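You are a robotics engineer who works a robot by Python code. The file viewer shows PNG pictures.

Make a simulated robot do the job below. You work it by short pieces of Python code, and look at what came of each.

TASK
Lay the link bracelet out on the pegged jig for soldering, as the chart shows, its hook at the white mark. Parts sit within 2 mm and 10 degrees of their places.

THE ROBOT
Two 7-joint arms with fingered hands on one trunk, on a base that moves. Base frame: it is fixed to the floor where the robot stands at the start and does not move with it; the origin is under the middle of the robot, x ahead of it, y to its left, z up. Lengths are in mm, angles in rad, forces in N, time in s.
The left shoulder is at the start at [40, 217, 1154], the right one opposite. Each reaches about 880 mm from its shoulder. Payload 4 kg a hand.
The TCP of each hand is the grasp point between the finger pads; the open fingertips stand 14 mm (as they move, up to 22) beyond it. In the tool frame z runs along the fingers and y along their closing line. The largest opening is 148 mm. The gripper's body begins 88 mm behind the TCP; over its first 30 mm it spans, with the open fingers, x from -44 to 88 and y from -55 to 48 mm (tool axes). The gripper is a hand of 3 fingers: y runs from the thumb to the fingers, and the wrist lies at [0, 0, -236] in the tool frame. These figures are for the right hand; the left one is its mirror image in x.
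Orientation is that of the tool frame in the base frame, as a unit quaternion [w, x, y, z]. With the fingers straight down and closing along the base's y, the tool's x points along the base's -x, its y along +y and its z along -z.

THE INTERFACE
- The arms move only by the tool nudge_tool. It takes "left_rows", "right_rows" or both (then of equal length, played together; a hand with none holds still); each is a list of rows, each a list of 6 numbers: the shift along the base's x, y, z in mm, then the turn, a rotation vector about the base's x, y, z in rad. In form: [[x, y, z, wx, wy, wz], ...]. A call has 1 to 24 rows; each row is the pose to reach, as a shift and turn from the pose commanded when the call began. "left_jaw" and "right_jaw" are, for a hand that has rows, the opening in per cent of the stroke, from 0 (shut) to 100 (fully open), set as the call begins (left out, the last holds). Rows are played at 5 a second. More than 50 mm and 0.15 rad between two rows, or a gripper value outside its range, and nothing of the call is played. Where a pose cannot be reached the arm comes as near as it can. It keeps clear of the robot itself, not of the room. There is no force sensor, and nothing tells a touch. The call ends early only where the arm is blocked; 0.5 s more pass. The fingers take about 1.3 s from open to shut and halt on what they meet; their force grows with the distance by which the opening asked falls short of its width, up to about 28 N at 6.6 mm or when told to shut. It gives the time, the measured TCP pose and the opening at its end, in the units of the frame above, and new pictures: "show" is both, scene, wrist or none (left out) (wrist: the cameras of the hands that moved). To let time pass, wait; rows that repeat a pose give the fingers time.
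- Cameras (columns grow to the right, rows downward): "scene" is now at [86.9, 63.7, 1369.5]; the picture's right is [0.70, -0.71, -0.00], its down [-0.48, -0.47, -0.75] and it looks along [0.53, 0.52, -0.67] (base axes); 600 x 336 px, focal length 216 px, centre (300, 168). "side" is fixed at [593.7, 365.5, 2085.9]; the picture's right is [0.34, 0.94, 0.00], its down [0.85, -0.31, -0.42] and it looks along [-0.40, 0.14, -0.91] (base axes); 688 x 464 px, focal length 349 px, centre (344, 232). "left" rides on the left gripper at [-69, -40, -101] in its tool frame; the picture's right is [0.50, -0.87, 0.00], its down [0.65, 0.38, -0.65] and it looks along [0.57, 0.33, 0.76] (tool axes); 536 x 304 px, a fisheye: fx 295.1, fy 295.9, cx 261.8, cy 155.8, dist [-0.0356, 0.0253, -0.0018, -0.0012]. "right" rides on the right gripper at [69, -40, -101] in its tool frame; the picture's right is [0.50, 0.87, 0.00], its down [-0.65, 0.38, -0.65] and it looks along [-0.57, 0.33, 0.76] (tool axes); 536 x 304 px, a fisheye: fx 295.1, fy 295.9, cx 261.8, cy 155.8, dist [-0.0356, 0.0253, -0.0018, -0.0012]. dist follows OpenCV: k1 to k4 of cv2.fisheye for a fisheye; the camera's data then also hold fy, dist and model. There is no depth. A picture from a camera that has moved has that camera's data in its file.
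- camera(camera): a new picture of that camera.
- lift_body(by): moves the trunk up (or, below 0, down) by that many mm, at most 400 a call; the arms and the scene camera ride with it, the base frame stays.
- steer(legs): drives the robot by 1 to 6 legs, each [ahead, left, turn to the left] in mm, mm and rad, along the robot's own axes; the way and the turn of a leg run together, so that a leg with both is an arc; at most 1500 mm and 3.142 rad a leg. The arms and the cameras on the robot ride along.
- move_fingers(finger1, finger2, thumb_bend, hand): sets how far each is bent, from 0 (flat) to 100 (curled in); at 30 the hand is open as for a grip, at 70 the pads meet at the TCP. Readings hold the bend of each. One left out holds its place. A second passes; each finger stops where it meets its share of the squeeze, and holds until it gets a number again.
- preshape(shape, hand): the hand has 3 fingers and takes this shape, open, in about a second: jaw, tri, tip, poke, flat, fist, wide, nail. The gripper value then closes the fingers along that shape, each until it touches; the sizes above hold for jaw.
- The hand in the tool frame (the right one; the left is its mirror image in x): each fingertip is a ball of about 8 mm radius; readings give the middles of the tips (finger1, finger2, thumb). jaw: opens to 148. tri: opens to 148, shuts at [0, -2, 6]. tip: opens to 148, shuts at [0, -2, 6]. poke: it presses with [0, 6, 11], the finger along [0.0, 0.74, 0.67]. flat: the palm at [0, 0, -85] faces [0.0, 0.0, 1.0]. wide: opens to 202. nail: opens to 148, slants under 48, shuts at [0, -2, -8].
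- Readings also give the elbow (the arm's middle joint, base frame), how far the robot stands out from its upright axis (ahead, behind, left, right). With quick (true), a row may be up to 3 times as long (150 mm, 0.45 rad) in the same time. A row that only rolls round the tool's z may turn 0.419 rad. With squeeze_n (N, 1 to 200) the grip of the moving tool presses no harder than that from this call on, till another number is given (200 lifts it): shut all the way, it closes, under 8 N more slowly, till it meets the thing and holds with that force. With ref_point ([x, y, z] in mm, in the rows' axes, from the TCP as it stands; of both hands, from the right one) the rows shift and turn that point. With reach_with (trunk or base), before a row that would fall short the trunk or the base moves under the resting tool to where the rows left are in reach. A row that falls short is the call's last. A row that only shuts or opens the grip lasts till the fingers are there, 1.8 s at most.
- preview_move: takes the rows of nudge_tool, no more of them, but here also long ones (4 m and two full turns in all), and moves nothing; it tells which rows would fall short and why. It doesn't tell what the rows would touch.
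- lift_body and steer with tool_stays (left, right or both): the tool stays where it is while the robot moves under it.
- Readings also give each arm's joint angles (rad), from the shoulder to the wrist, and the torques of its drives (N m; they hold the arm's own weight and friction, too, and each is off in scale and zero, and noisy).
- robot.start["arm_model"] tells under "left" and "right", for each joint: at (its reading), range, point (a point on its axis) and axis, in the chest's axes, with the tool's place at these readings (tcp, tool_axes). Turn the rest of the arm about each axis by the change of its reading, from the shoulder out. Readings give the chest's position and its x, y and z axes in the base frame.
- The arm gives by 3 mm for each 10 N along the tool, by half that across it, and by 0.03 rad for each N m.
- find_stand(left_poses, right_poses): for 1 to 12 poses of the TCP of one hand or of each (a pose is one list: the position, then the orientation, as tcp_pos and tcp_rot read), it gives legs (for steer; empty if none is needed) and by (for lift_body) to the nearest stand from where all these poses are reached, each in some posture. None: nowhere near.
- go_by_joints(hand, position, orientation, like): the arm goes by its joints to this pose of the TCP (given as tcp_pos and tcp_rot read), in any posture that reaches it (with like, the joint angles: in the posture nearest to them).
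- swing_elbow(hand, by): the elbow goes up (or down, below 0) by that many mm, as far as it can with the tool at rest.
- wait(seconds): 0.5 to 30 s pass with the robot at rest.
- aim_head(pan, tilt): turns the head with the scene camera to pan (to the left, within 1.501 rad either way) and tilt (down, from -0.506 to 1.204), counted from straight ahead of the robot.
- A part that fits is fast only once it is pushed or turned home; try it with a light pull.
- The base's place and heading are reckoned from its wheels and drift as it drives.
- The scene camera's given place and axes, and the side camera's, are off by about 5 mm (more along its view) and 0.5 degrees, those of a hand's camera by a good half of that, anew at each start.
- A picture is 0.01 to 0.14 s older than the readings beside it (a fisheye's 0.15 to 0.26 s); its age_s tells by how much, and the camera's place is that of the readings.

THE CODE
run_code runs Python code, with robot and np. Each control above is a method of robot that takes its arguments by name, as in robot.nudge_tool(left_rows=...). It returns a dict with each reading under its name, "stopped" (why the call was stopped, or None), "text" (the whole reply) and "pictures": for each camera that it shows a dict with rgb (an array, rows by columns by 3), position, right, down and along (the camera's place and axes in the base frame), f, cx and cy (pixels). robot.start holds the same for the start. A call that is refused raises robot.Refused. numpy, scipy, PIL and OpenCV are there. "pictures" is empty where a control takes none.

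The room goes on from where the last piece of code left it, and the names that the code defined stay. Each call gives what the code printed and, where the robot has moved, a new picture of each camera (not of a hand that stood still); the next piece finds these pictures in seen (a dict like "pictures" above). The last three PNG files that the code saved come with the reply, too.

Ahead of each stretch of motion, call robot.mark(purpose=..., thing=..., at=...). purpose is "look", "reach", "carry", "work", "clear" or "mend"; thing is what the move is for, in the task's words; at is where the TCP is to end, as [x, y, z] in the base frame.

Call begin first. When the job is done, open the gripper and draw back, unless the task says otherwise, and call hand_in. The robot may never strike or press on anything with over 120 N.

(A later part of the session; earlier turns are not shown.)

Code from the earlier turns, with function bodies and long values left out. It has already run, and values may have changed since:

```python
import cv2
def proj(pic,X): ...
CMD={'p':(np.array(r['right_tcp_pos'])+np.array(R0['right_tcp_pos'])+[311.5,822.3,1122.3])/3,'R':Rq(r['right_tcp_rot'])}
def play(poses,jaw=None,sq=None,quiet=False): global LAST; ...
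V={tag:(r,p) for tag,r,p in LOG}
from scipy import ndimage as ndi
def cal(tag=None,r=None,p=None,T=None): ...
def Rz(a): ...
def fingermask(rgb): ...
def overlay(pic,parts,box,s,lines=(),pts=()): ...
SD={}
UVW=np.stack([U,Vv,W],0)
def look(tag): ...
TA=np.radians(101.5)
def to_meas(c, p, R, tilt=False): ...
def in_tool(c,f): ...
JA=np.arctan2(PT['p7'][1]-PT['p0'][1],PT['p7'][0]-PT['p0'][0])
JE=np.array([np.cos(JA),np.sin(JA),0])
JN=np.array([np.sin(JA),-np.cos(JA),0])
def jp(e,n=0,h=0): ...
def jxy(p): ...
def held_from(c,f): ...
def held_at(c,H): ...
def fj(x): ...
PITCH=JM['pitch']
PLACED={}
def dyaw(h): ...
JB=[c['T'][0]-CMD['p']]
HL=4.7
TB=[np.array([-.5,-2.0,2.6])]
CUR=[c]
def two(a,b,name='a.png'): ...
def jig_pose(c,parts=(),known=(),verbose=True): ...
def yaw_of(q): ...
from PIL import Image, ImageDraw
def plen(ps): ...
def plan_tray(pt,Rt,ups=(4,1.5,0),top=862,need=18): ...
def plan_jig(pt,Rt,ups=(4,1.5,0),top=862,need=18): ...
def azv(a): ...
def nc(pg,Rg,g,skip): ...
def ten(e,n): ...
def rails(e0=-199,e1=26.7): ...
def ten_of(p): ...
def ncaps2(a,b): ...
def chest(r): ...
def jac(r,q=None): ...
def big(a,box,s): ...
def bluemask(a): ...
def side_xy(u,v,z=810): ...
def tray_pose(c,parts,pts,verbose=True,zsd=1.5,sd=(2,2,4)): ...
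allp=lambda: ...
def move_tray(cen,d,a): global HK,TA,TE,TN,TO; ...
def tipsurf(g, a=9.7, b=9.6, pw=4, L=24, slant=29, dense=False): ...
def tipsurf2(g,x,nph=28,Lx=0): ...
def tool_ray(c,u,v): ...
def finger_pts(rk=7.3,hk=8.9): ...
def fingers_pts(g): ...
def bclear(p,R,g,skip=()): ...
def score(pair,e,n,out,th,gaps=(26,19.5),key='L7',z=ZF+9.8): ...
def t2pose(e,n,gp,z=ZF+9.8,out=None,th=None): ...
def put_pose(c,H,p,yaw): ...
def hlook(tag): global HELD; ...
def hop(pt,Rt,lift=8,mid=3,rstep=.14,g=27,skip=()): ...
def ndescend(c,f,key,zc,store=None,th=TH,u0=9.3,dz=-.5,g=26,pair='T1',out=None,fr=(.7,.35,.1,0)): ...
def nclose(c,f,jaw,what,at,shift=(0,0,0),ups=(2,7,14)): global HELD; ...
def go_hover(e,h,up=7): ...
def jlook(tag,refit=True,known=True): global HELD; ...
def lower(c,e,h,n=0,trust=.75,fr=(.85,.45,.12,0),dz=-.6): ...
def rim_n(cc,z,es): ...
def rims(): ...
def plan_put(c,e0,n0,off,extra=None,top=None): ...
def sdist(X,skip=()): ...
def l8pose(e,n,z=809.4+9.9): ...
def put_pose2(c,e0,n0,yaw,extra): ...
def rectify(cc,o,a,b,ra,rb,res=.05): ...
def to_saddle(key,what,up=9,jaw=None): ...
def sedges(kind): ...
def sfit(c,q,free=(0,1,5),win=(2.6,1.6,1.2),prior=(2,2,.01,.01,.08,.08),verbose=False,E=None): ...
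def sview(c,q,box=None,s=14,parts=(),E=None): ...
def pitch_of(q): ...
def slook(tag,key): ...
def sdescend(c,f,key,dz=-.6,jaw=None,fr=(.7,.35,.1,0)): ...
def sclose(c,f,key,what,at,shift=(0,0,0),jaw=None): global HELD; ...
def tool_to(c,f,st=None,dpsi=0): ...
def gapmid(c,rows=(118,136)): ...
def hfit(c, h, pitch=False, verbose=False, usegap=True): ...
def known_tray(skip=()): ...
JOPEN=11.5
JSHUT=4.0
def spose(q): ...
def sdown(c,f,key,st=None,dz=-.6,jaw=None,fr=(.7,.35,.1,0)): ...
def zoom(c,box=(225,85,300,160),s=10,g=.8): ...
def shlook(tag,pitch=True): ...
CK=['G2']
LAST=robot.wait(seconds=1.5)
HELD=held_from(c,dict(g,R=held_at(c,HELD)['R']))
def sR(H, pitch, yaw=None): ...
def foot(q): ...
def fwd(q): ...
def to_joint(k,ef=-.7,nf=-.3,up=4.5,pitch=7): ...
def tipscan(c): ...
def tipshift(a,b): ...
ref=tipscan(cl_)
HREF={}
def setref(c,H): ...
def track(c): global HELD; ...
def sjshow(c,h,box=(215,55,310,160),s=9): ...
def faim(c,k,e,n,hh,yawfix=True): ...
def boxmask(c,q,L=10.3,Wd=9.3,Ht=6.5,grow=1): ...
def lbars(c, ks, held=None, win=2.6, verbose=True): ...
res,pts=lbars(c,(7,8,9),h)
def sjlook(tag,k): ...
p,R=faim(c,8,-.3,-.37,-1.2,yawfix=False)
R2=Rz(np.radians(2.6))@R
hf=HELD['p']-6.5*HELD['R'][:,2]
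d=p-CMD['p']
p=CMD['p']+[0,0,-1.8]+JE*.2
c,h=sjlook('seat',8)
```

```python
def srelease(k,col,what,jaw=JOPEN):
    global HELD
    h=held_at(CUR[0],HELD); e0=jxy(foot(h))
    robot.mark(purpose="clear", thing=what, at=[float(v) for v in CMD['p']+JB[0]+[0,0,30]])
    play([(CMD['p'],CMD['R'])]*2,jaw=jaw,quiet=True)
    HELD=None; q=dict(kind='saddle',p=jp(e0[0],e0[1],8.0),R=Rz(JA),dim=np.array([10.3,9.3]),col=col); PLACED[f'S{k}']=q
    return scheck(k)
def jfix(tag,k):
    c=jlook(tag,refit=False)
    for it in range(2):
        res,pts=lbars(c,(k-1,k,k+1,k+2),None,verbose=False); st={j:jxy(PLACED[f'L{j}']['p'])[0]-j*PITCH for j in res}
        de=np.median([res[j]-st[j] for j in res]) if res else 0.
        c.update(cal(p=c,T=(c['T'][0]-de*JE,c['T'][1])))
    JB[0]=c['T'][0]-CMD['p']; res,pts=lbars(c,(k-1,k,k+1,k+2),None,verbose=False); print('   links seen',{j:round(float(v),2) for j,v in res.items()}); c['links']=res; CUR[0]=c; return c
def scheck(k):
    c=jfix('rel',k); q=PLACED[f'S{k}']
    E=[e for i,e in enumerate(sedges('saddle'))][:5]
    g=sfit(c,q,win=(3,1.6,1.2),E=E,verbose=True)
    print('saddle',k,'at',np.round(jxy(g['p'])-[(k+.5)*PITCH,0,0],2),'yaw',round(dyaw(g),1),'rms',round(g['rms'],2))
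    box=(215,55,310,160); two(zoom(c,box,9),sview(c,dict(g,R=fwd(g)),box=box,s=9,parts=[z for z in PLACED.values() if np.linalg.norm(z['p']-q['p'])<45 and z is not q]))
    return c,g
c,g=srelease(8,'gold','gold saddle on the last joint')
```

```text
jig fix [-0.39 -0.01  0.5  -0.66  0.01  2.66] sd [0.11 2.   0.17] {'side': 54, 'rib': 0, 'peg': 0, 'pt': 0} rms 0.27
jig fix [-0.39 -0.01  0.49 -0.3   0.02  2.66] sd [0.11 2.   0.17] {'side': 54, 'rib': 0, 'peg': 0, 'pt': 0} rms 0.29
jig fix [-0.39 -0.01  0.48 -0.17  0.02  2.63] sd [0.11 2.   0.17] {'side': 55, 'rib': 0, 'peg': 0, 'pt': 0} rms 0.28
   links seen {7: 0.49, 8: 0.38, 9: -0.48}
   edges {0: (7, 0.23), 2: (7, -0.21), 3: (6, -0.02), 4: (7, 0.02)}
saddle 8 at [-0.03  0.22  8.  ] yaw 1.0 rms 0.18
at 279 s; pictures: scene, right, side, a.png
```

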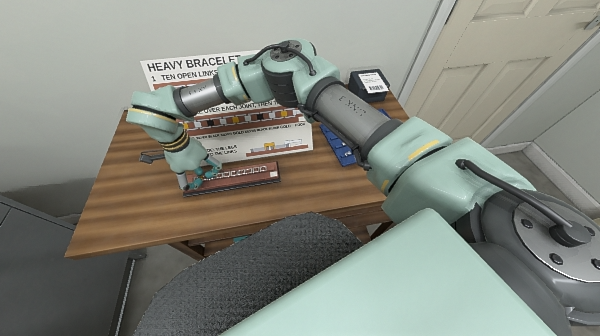

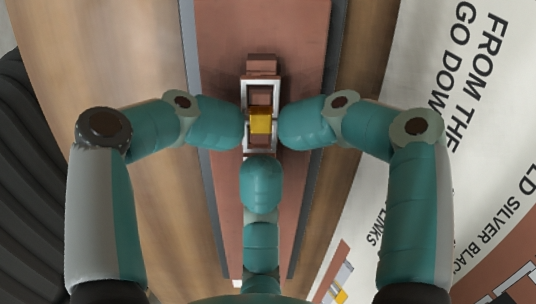

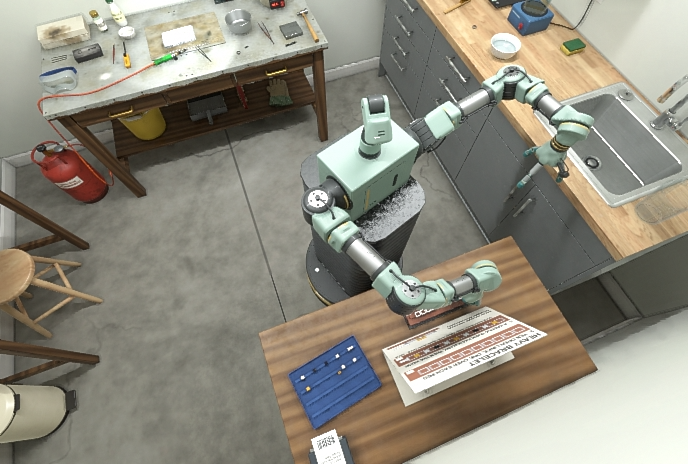

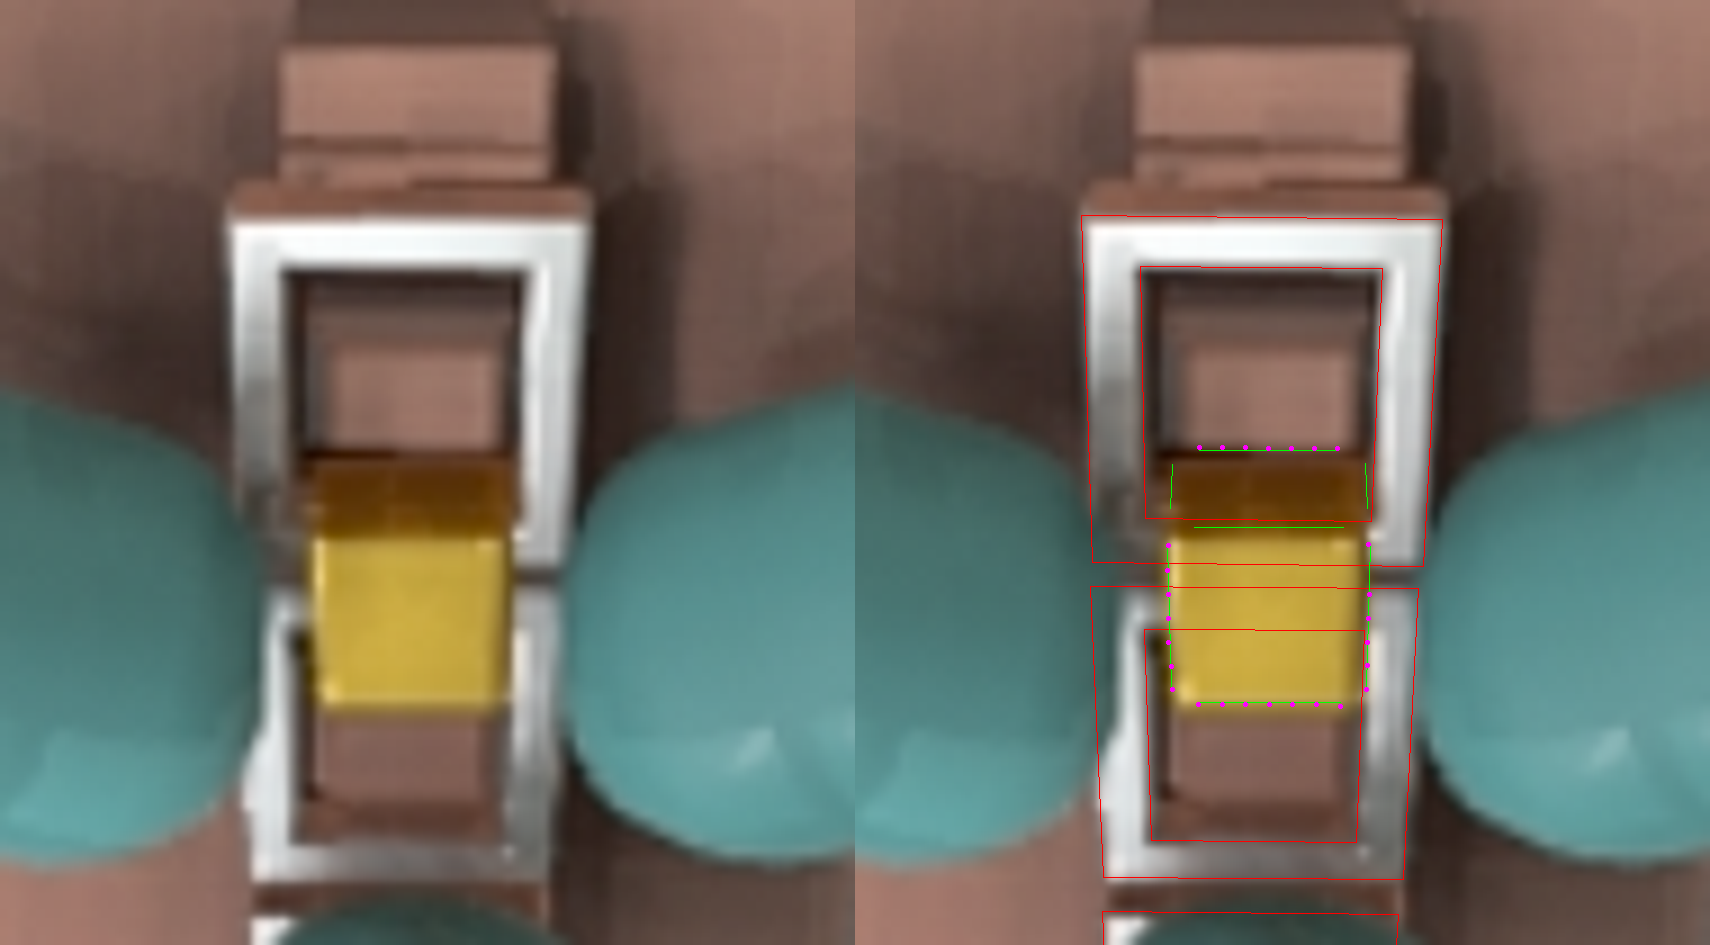

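```python
PLACED['S8']=dict(PLACED['S8'],p=g['p'],R=g['R'])
ST=np.array([8.8,.6,1.5]); SQ=1.5; SOFF=np.array([-.1,-.4,3.6])
def reach(key,what,up=7):
    pg,Rg=spose(SD[key]); ps=plan_tray(pg-SOFF+[0,0,up],Rg)
    robot.mark(purpose="reach", thing=what, at=[float(v) for v in pg])
    play(ps,jaw=JOPEN); TB[0]=SOFF.copy(); CK[0]=key
    c,f=slook(key+'h',key); return c,f
def tshow(c,f): two(sview(c,f,box=(215,70,310,170),s=7),Image.fromarray(c['rgb']).resize((1234,700)))
c,f=reach('S2','silver saddle'); tshow(c,f)
```

```text
16 rows, chart clear 28 24 (455, 505, (0.1, 0.9))
t 283.0 tcp [513.3, 390.0, 824.1] err [-1.19 -3.21  1.99] rot err(mrad) [-1. -1. -4.] gap 17.3 stopped None
(pictures until still: 11 )
tray fix [-0.05 -0.01  0.43 -1.98 -0.83  6.46] sd [0.38 1.96 0.15] edges 39 pts 0 rms 0.6
saddle [-43.11  -0.02 816.  ] yaw -0.7 in tool [12.15  1.31  7.89] rms 0.49 39 true-cmd [-0.62 -1.53  3.43]
at 283 s; pictures: scene, right, side, a.png
```

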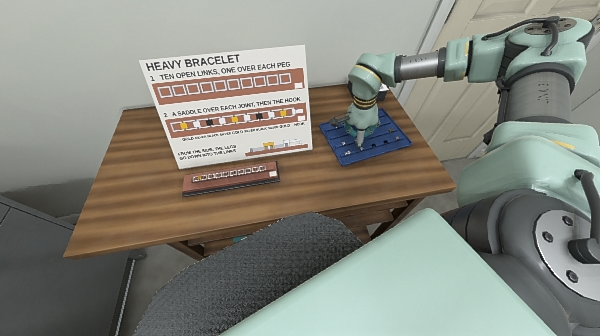

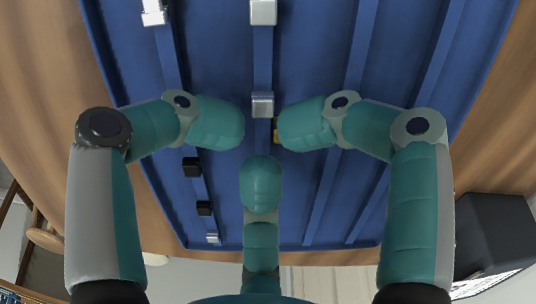

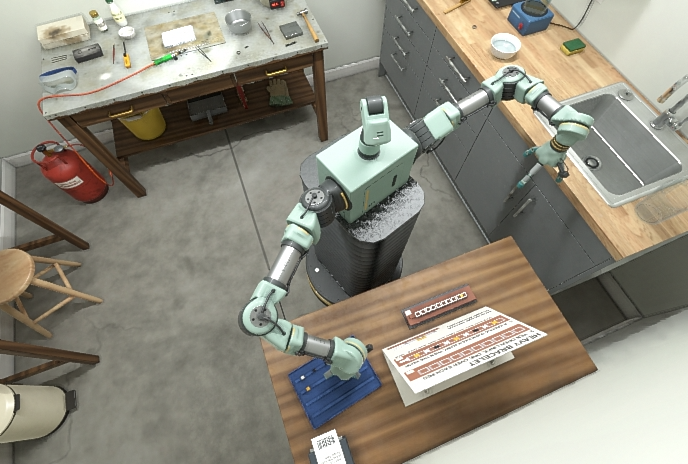

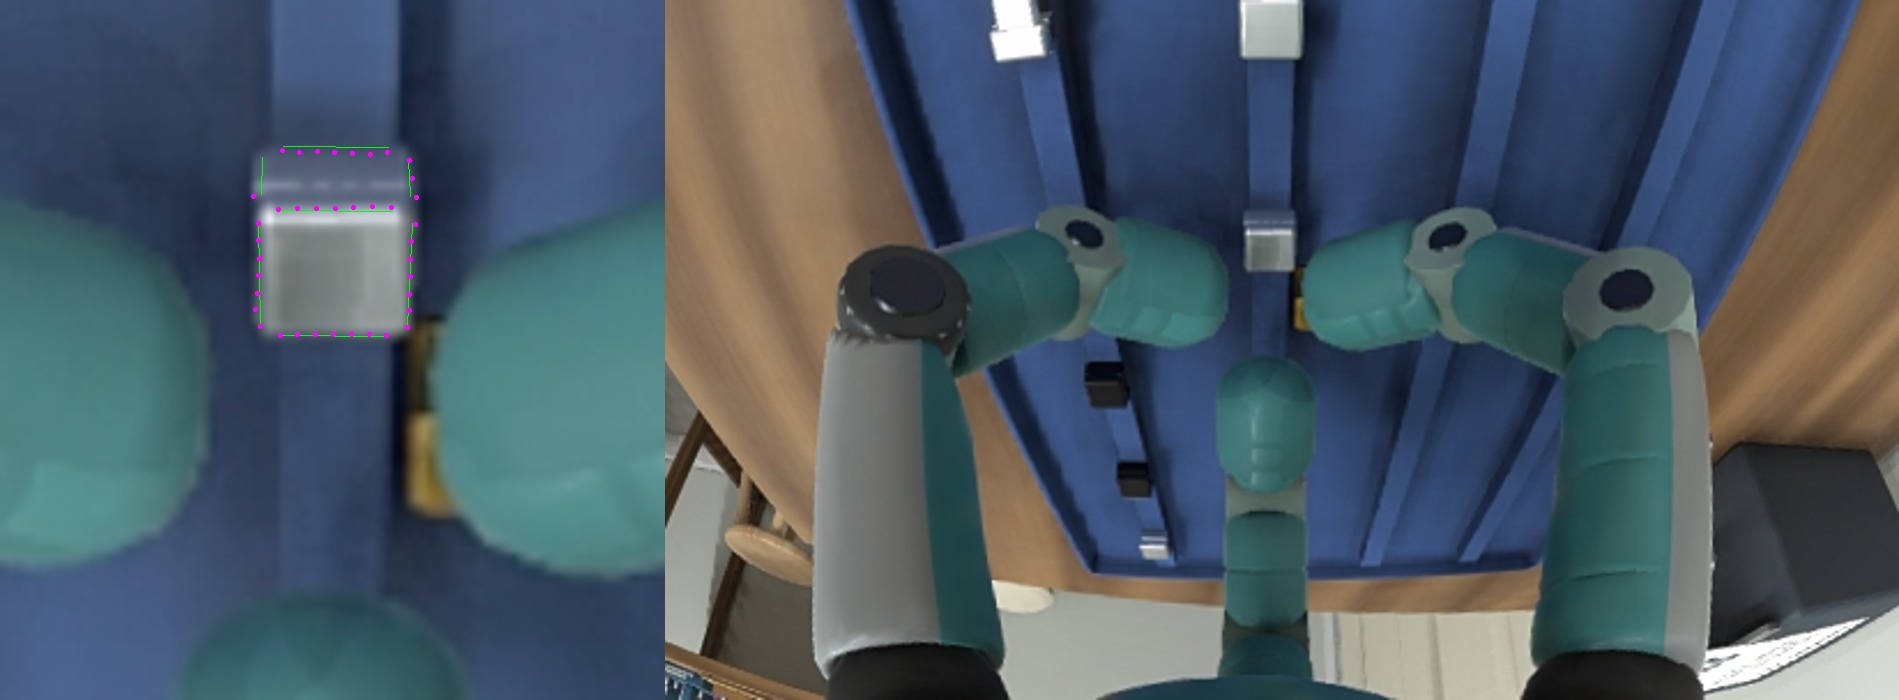

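```python
c,f=sdown(c,f,'S2',dz=0); tshow(c,f)
```

```text
step [ 0.25  2.5  -6.8 ]
(pictures until still: 10 )
tray fix [ 0.59  0.38  1.5  -0.78  0.54  5.99] sd [0.11 0.45 0.14] edges 35 pts 1 rms 0.61
saddle [-44.83   0.05 816.  ] yaw 1.4 in tool [6.9  0.14 2.67] rms 0.32 37 true-cmd [-0.16 -1.11  4.32]
17.3 [[14.5, 8.3, -7.4], [-14.1, 8.0, -7.9], [0.2, -17.1, -8.1]] read-cmd [-1.34 -1.61  1.99]
at 284 s; pictures: scene, right, side, a.png
```

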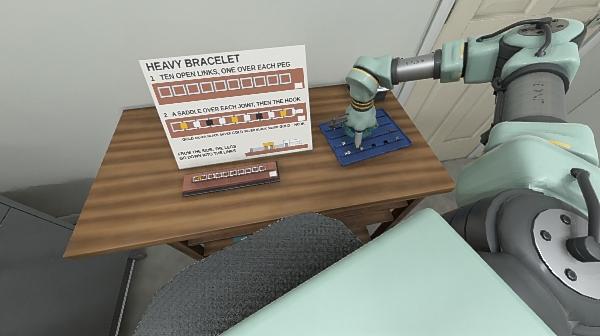

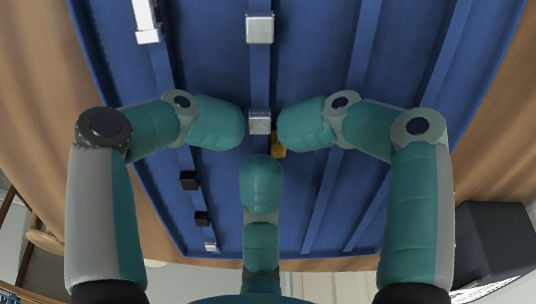

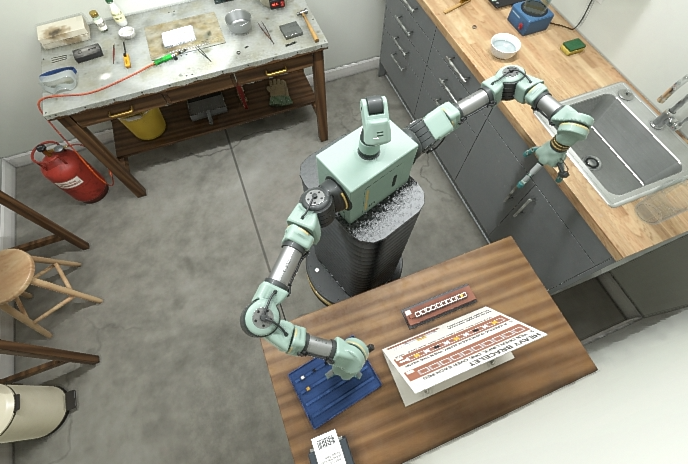

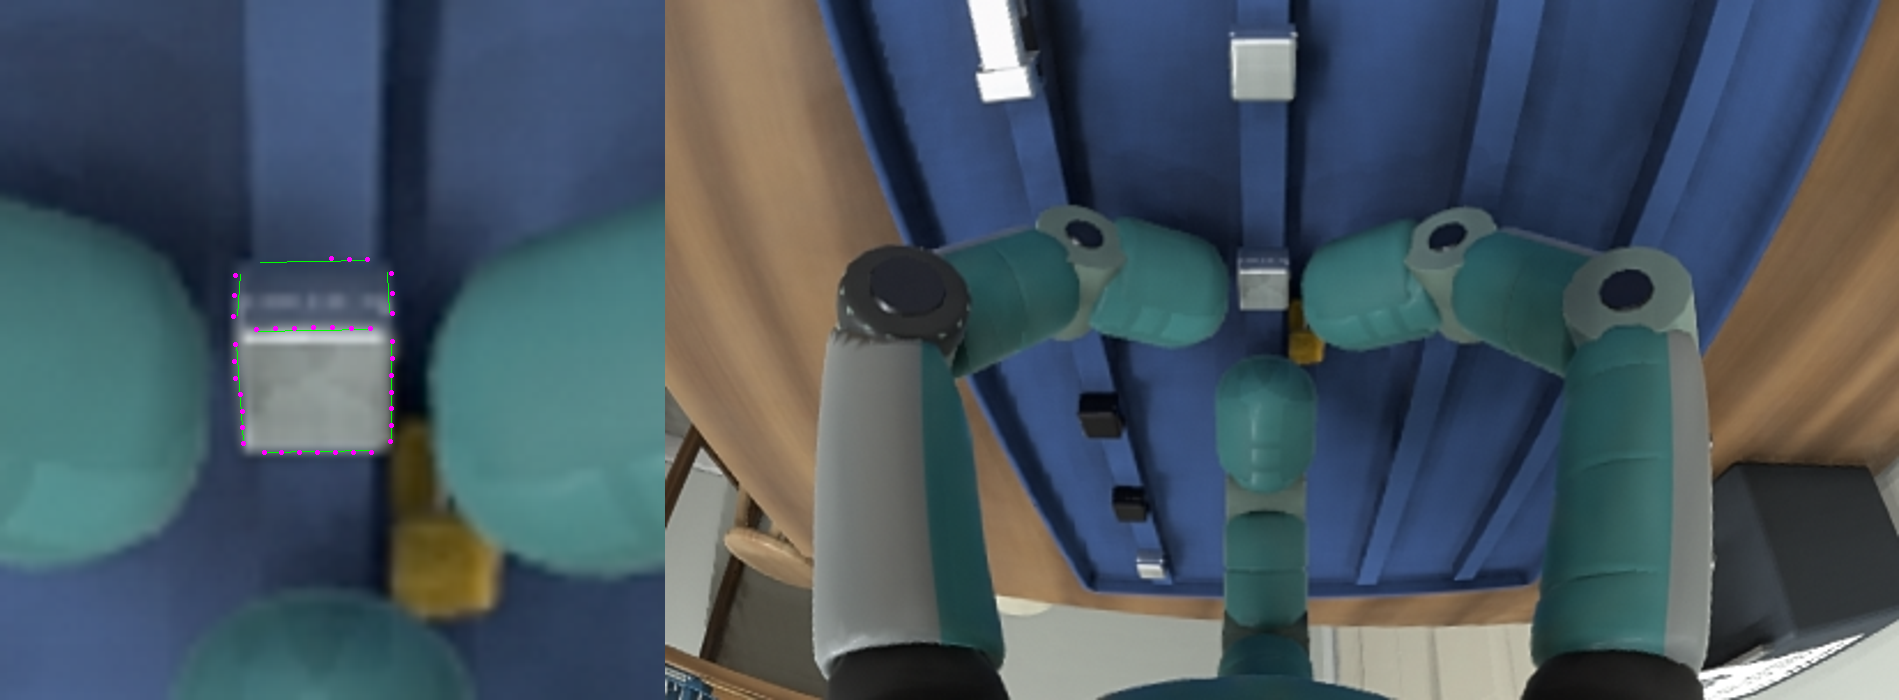

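```python
def okgrip(c,f,st=None):
    st=ST if st is None else st; a,b=in_tool(c,f); d=a-st
    return abs(d[0])<1.3 and abs(d[1])<1.3 and -.9<d[2]<.85
def sfix(c,f,key,st=None,gain=1.):
    pg,Rg=tool_to(c,f,st); p,R=to_meas(c,pg,Rg); d=(p-CMD['p'])*gain; print('fix',d)
    play([(CMD['p']+d,CMD['R'])],quiet=True); return slook(key+'g',key)
def sshut(c,f,key):
    global HELD
    SD[key]=dict(SD[key],p=f['p'],R=f['R']); z0=in_tool(c,f)[0]
    play([(CMD['p'],CMD['R'])],jaw=JSHUT,sq=SQ)
    c1=look(key+'c'); t,R=c1['T']; c1.update(cal(p=c1,T=(CMD['p']+TB[0],R))); c1=tray_pose(c1,allp(),known_tray((key,))); TB[0]=c1['T'][0]-CMD['p']
    g=hfit(c1,f,usegap=True,verbose=True); g['col']=SD[key]['col']; HELD=held_from(c1,g); setref(c1,HELD); CUR[0]=c1
    print('before',z0,'held uvw',UVW@HELD['p'],'yaw',round((np.degrees(yaw_of(g)-TA)+90)%180-90,1),'rms',round(g['rms'],2),'gap',np.round(gapmid(c1),1),LAST['right_finger_gap'],'vs first grip',[np.round(x[:2],2).tolist() for x,n,m in tipshift(ref,HREF['scan'])])
    two(zoom(c1),sview(c1,g,box=(225,85,300,160),s=10)); return c1,g
c,f=sfix(c,f,'S2')
if okgrip(c,f): c,g=sshut(c,f,'S2')
else: tshow(c,f)
```

```text
fix [-0.06 -2.09 -0.88]
(pictures until still: 5 )
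tray fix [ 0.75  2.08  0.76 -1.36 -0.8   5.1 ] sd [0.11 0.46 0.14] edges 35 pts 1 rms 0.62
saddle [-44.94   0.11 816.  ] yaw -0.9 in tool [ 6.95 -0.26  1.59] rms 0.26 34 true-cmd [0.41 0.77 4.15]
at 285 s; pictures: scene, side, a.png
```

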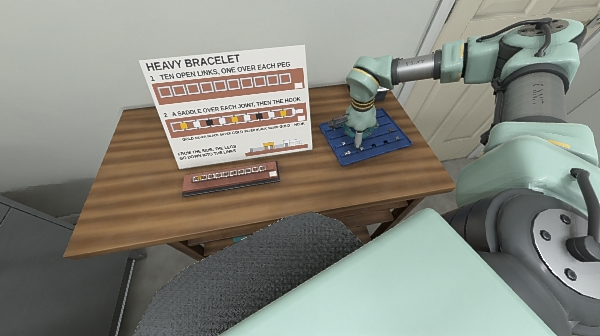

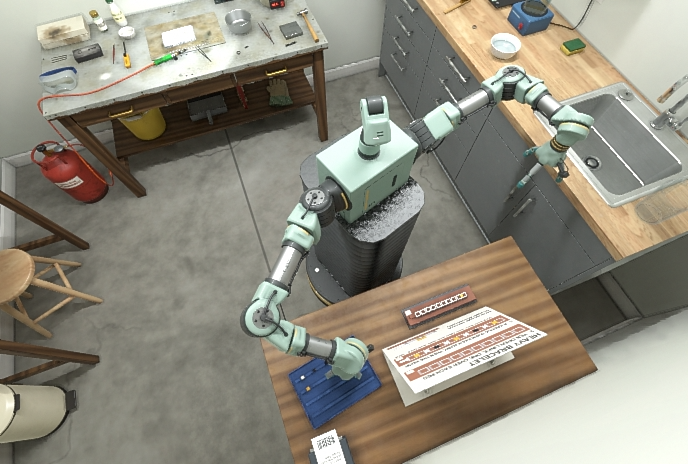

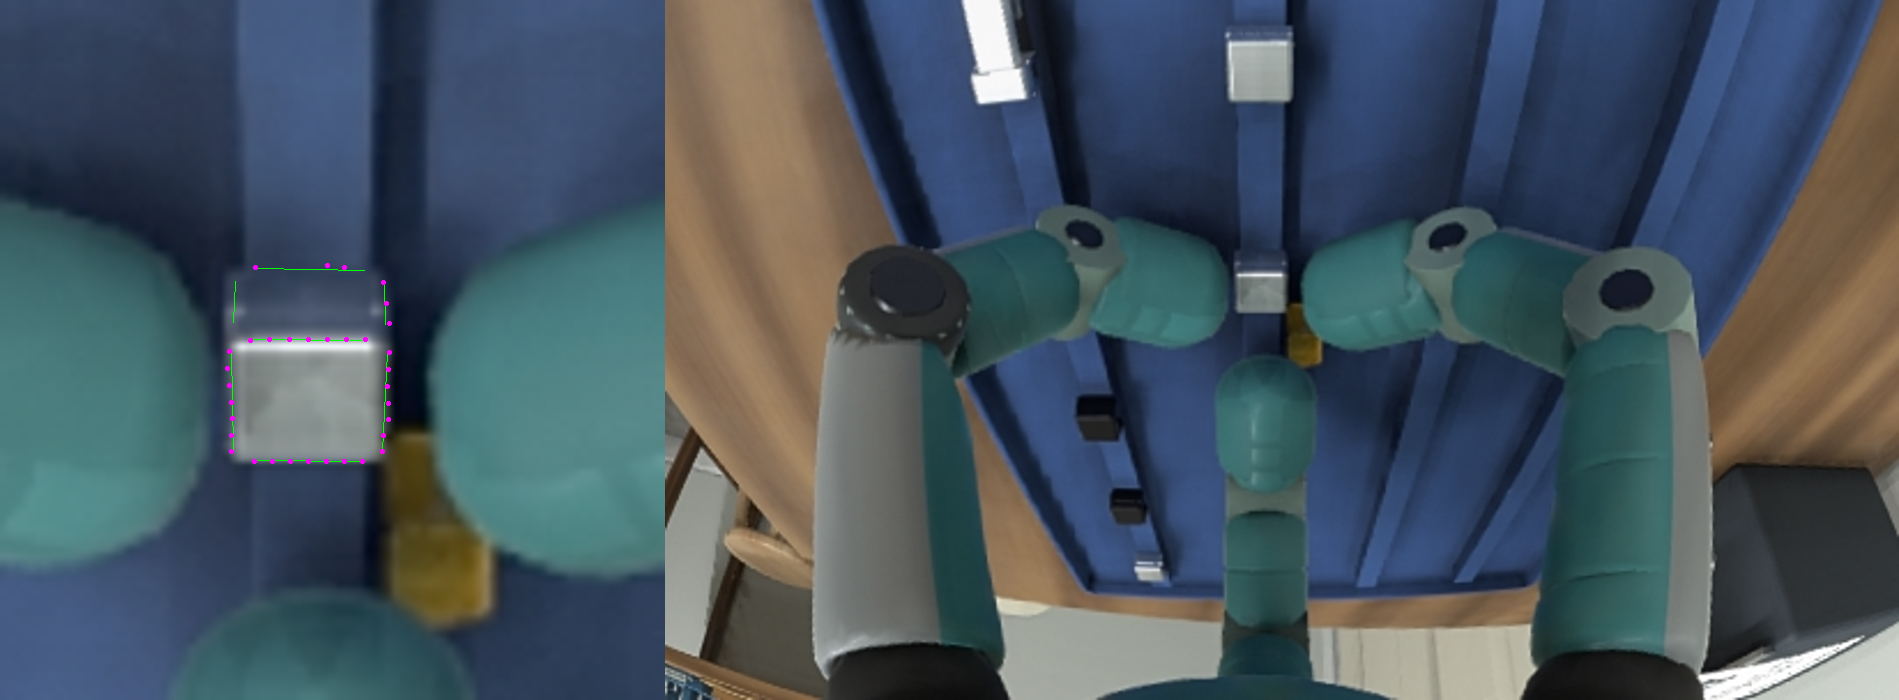

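```python
c,g=sshut(c,f,'S2')
```

```text
t 285.6 tcp [514.4, 391.7, 815.8] err [-0.29 -1.92  1.38] rot err(mrad) [-2. -2. -2.] gap 11.1 stopped None
tray fix [-0.01 -1.09 -0.85 -0.21  0.34  5.31] sd [0.11 0.44 0.16] edges 33 pts 1 rms 0.64
   edges {0: (7, 0.09), 1: (7, -0.64), 2: (6, 0.54), 3: (1, -0.14)}
before [ 6.95 -0.26  1.59] held uvw [6.96 1.27 0.74] yaw -0.6 rms 0.5 gap [250.8 270.9] 11.1 vs first grip [[0.43, -0.14], [1.37, 1.3]]
at 286 s; pictures: scene, right, side, a.png
```

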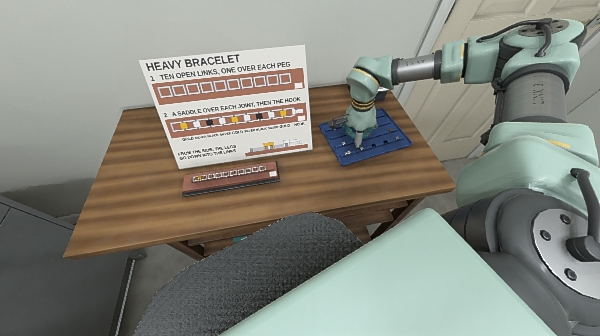

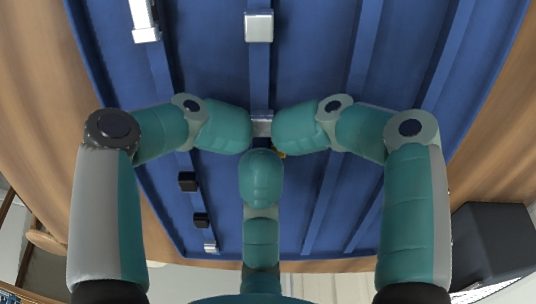

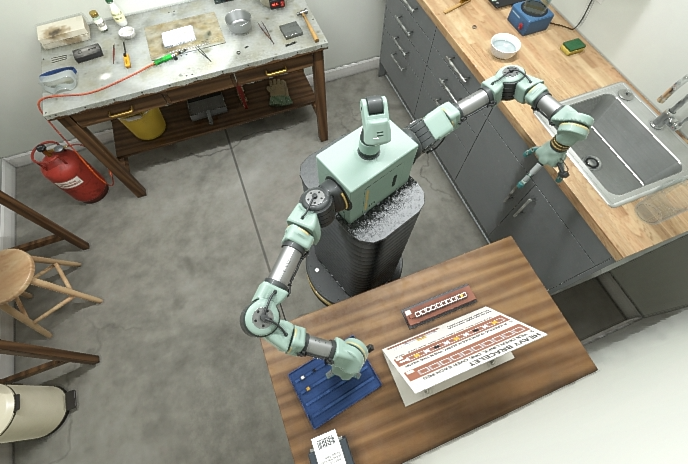

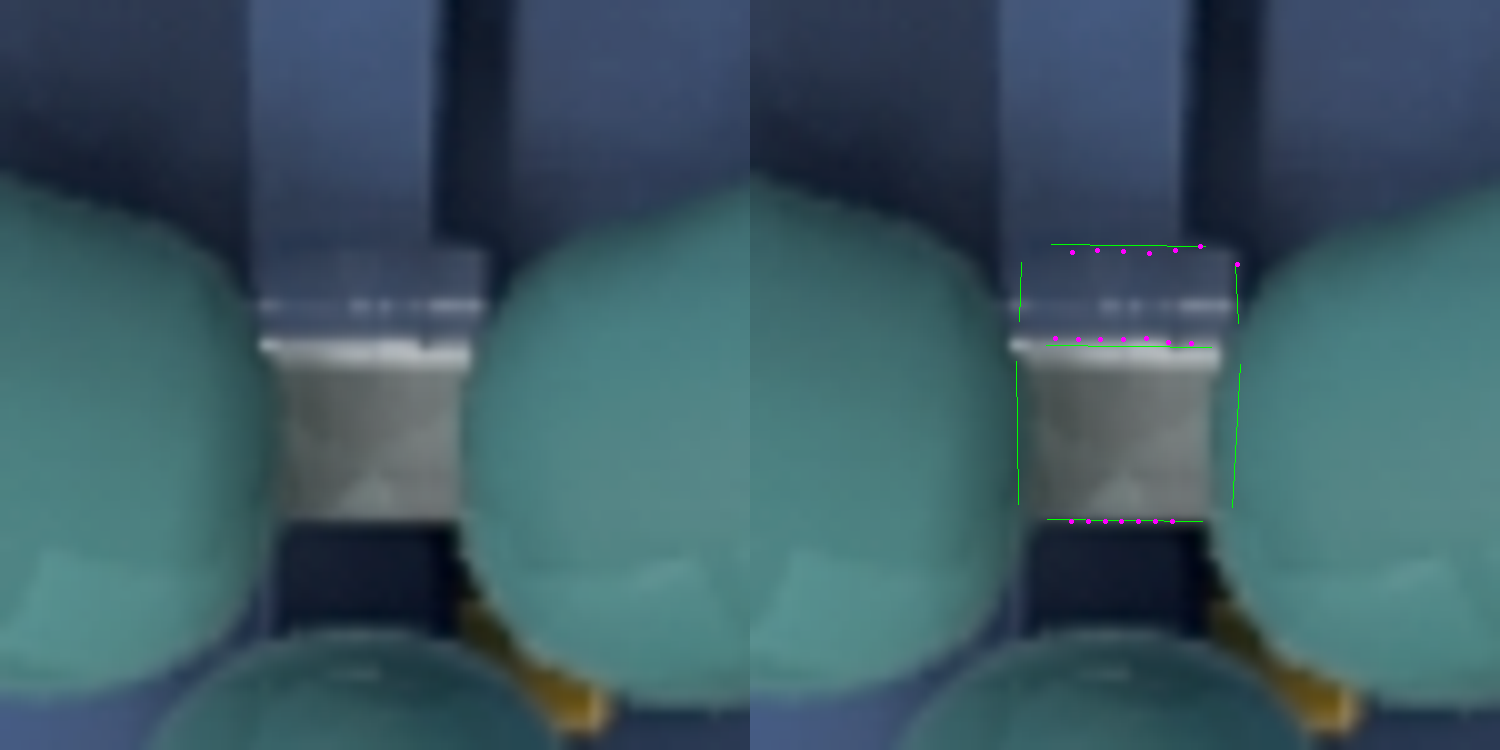

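```python
def setv(c):
    global HELD
    l,r=gapmid(c); u=UVW@HELD['p']; u[1]=.72+((l+r)/2-260.7)/2.33; HELD=dict(HELD,p=UVW.T@u); setref(c,HELD); print('uvw',u)
setv(c)
JN1=np.array([-1.8,-3.0,.8])
def to_joint(k,what,ef=-1.2,nf=-.3,up=4.,pitch=7):
    Rt=sR(HELD,pitch); hf=HELD['p']-6.5*HELD['R'][:,2]
    pt=jp((k+.5)*PITCH+ef,nf,HL+up)-Rt@hf
    robot.mark(purpose="carry", thing=what, at=[float(v) for v in pt-[0,0,up+3]])
    P0=CMD['p'].copy(); R0_=CMD['R'].copy(); ps=plan_jig(pt-JN1,Rt)
    ps=[(P0+[0,0,4],R0_)]+ps
    JB[0]=JN1.copy(); play(ps); SD.pop(CK[0],None)
    c,h=sjlook('hover',k); sjshow(c,h); return c,h
_jp=jig_pose
def jig_pose(c,parts=(),known=(),verbose=True):
    import io,contextlib
    with contextlib.redirect_stdout(io.StringIO()): return _jp(c,parts,known,verbose)
c,h=to_joint(7,'silver saddle to its joint')
```

```text
uvw [6.96 0.78 0.74]
16 rows, chart clear 26 26 (455, 505, (0.05, 0.9))
t 289.9 tcp [432.1, 859.7, 836.9] err [ 0.88 -0.35 -0.93] rot err(mrad) [-4.  1. -5.] gap 10.7 stopped None
(pictures until still: 5 )
hover held uvw [6.96 0.78 0.74] rms 0.5 | on jig e,n,h [155.74  -0.33  12.95] yaw -0.1 | true-cmd [-1.86 -1.96 -1.37] true-read [-2.66 -1.53 -0.59] obs 56 0
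   tips moved [-0.48 -0.05] [-0.8  0. ] twist 0.1
   links seen {6: np.float64(-1.03), 7: np.float64(-0.55), 8: np.float64(0.59), 9: np.float64(-0.39)} stored {7: np.float64(0.06), 8: np.float64(0.38), 9: np.float64(-0.39)} shift 0.91
foot e,n,h [-1.09 -0.56  1.79] yaw -0.2 pitch 6.8 roll -0.1 opening 10.7
at 290 s; pictures: scene, right, side, a.png
```

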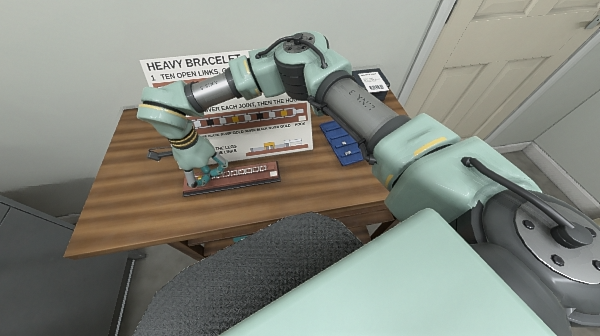

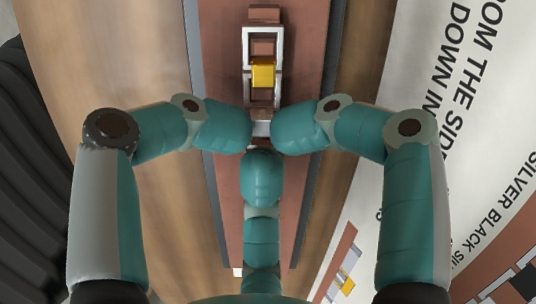

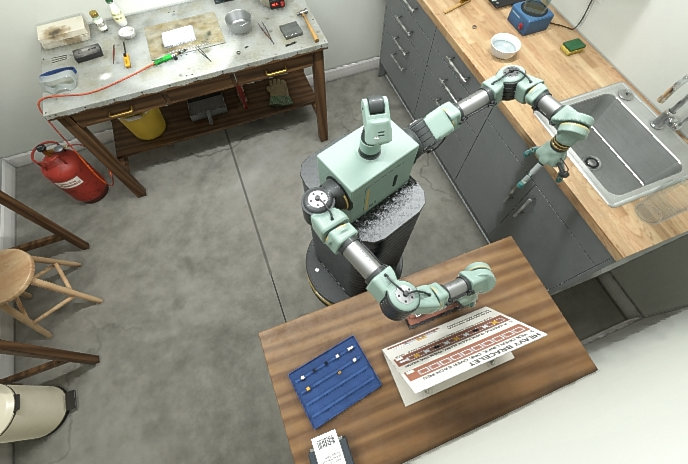

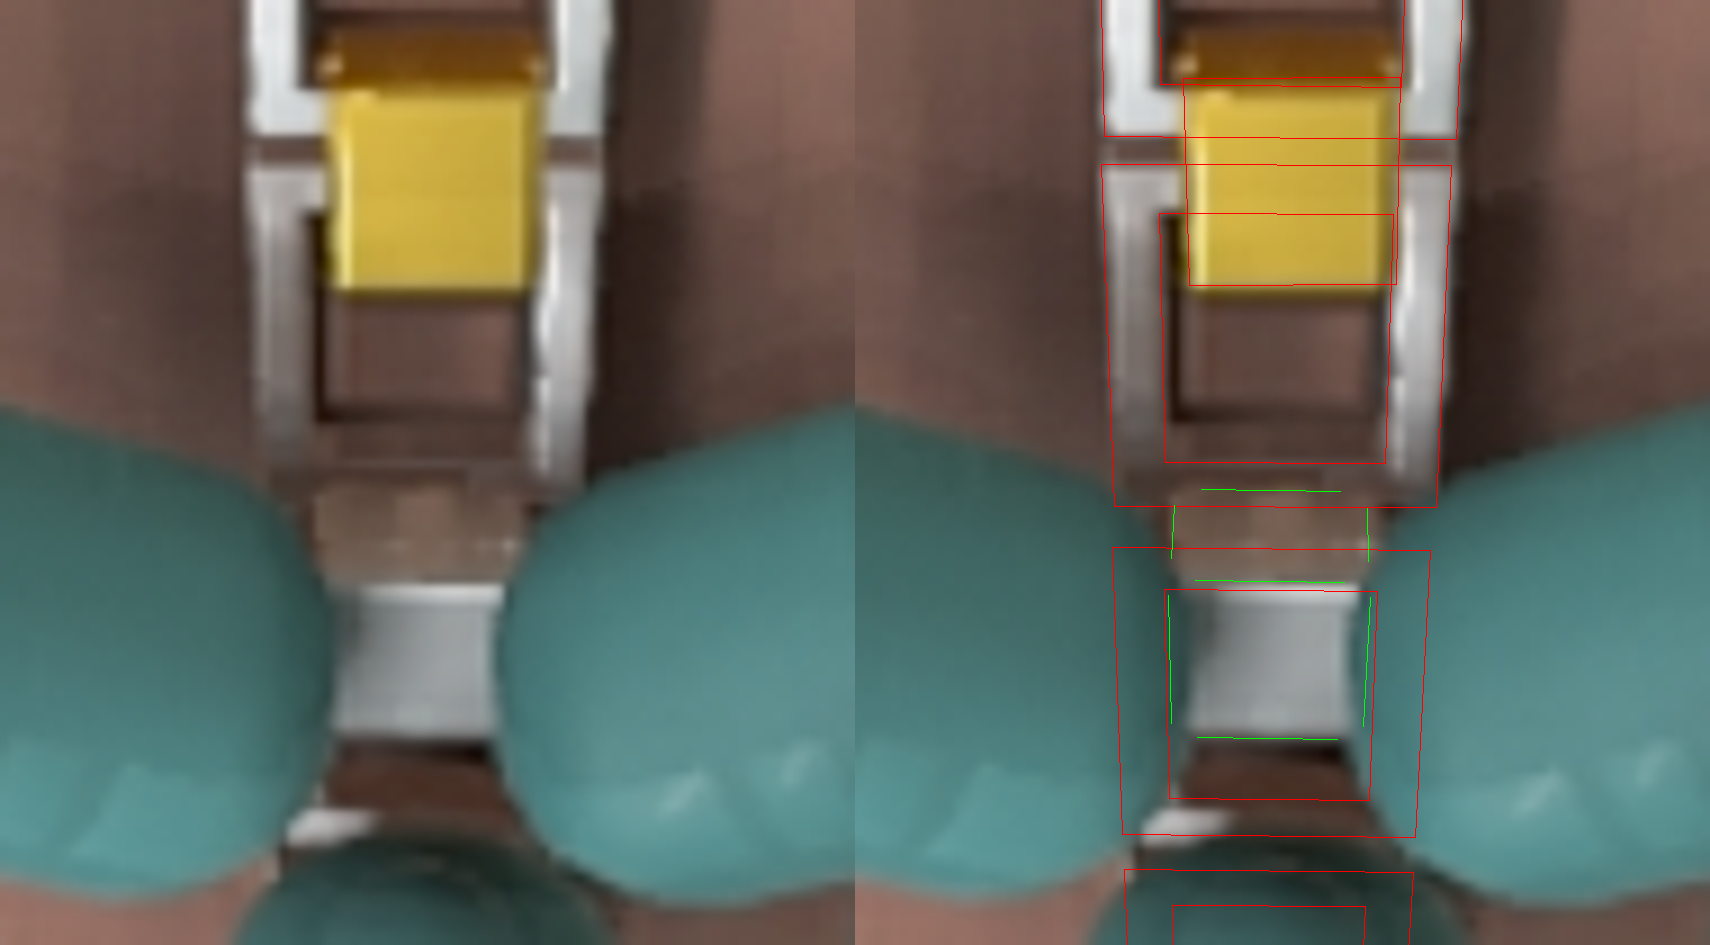

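```python
def moves(c,k,pts,yawfix=False):
    ps=[faim(c,k,e,n,hh,yawfix) for e,n,hh in pts]; d=ps[-1][0]-CMD['p']; print('step e,n,h',np.round([d@JE,d@JN,d[2]],2)); play(ps,quiet=True)
moves(c,7,[(-1.1,-.42,.6),(-1.0,-.42,-.4),(-.3,-.42,-.6),(.5,-.42,-.9),(.6,-.42,-1.4)])
c,h=sjlook('in',7); sjshow(c,h)
```

```text
step e,n,h [ 1.69  0.14 -3.19]
in held uvw [6.97 0.54 0.75] rms 0.5 | on jig e,n,h [155.88  -0.11  11.91] yaw -0.1 | true-cmd [-1.49 -3.49  0.79] true-read [ 0.02 -1.47 -0.93] obs 54 0
   tips moved [-0.5  -0.11] [-0.82  0.06] twist 0.4
   links seen {7: np.float64(0.65), 8: np.float64(0.89), 9: np.float64(0.14)} stored {7: np.float64(0.06), 8: np.float64(0.38), 9: np.float64(-0.39)} shift 0.53
foot e,n,h [-0.04 -0.08  0.76] yaw -0.3 pitch 6.8 roll -0.2 opening 10.7
at 291 s; pictures: scene, side, a.png
```

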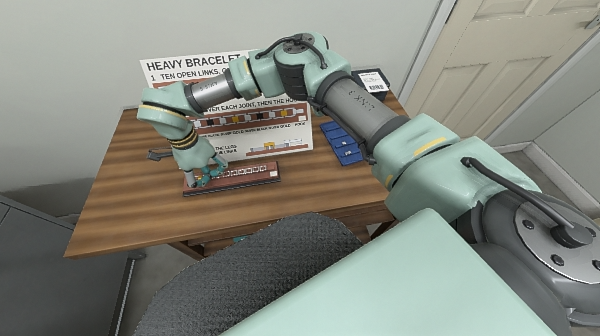

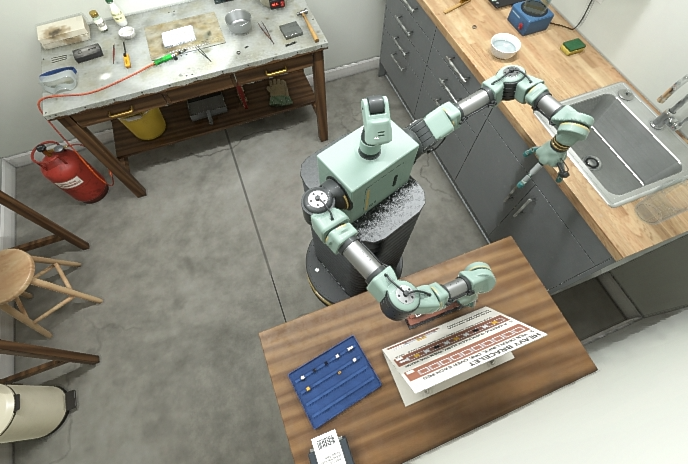

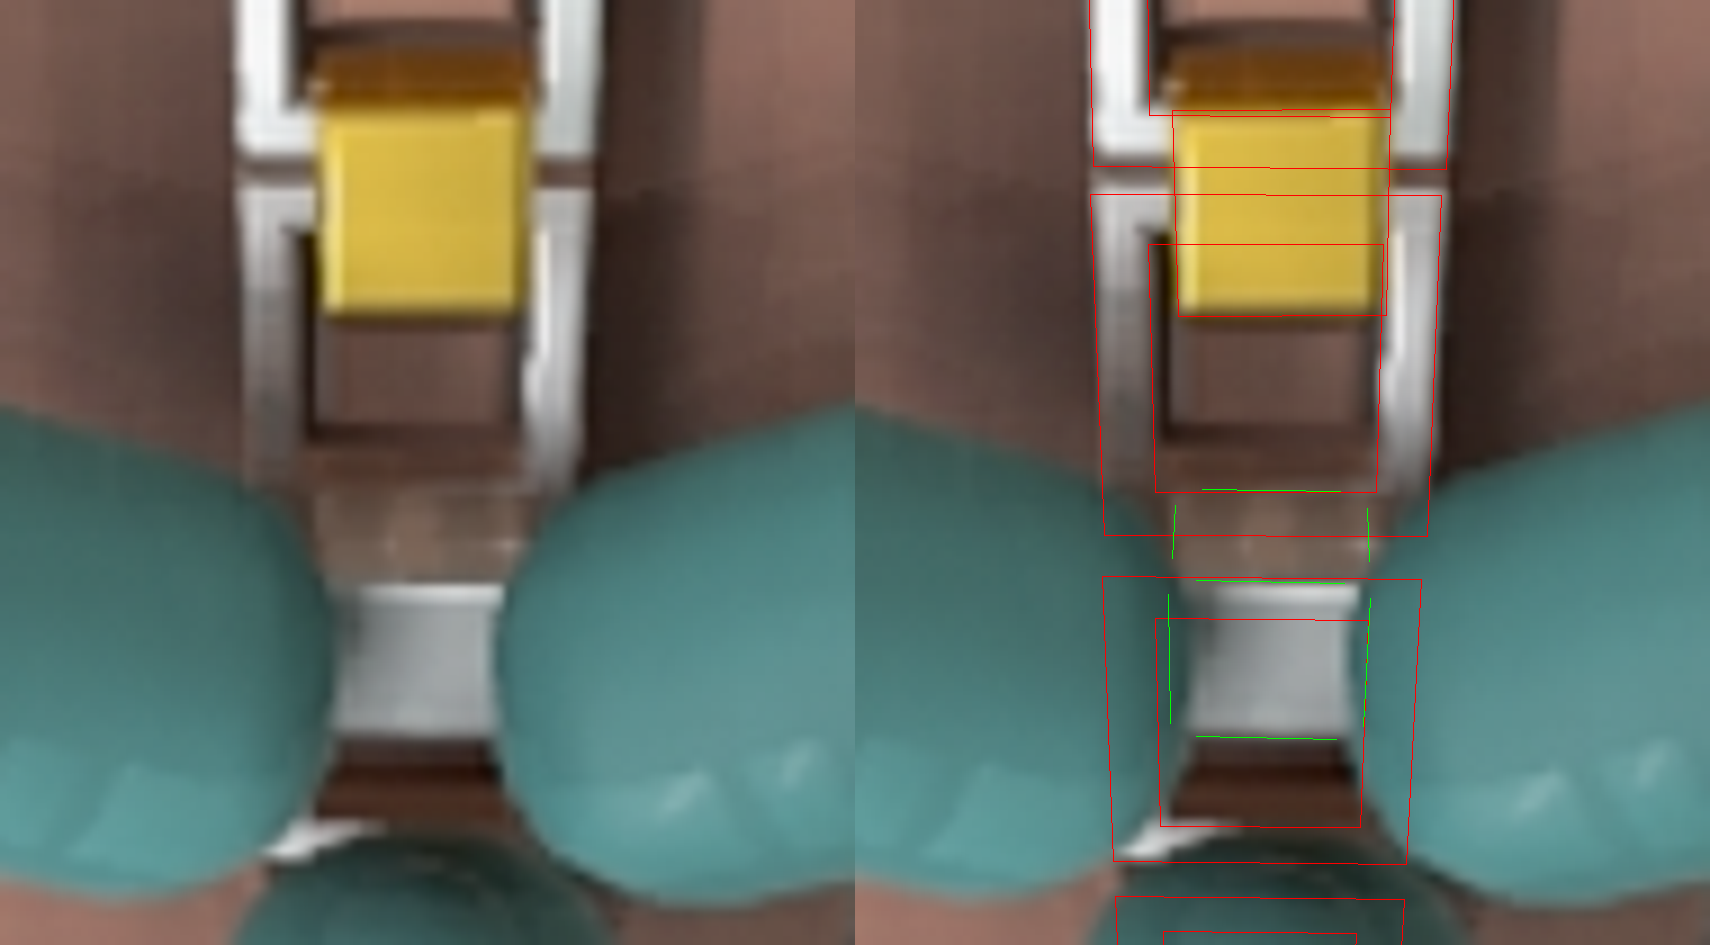

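```python
def sjlook(tag,k):
    import io,contextlib
    with contextlib.redirect_stdout(io.StringIO()): c=jlook(tag,refit=False)
    track(c); h=held_at(c,HELD); tot=0
    for it in range(3):
        res,pts=lbars(c,(k-1,k,k+1,k+2),h,verbose=False); st={j:jxy(PLACED[f'L{j}']['p'])[0]-j*PITCH for j in res}
        use=[j for j in res if j>k] or list(res)
        de=np.mean([res[j]-st[j] for j in use]) if res else 0.; tot+=de
        if it<2: c.update(cal(p=c,T=(c['T'][0]-de*JE,c['T'][1]))); h=held_at(c,HELD)
    JB[0]=c['T'][0]-CMD['p']; R_=fwd(h); c['links']=res
    print('   links seen',{j:round(float(v),2) for j,v in res.items()},'stored',{j:round(float(v),2) for j,v in st.items()},'true-cmd',JB[0],'read-cmd',np.array(LAST['right_tcp_pos'])-CMD['p'])
    c['foot']=jxy(foot(h))-[(k+.5)*PITCH,0,HL]
    print('foot e,n,h',np.round(c['foot'],2),'yaw',round(dyaw(h),1),'pitch',round(np.degrees(np.arcsin(R_[2,0])),1),'roll',round(np.degrees(np.arcsin(R_[2,1])),1),'opening',LAST['right_finger_gap'],'t',LAST['time'])
    CUR[0]=c; return c,h
def rel(*ds):
    P=CMD['p'].copy(); play([(P+JE*a+JN*b+[0,0,z],CMD['R']) for a,b,z in ds],quiet=True)
rel((-.15,-.25,-1.0),(-.15,-.25,-1.7))
c,h=sjlook('in',7); sjshow(c,h)
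```

```text
tips moved [-0.54 -0.11] [-0.77  0.19] twist 0.8
   links seen {7: 0.56, 8: 0.41, 9: -0.42} stored {7: 0.06, 8: 0.38, 9: -0.39} true-cmd [-1.66 -3.82  0.92] read-cmd [-1.27 -2.18  1.86]
foot e,n,h [-0.54 -0.48 -0.79] yaw -0.6 pitch 6.7 roll -0.5 opening 10.7 t 292.1
at 292 s; pictures: scene, side, a.png
```

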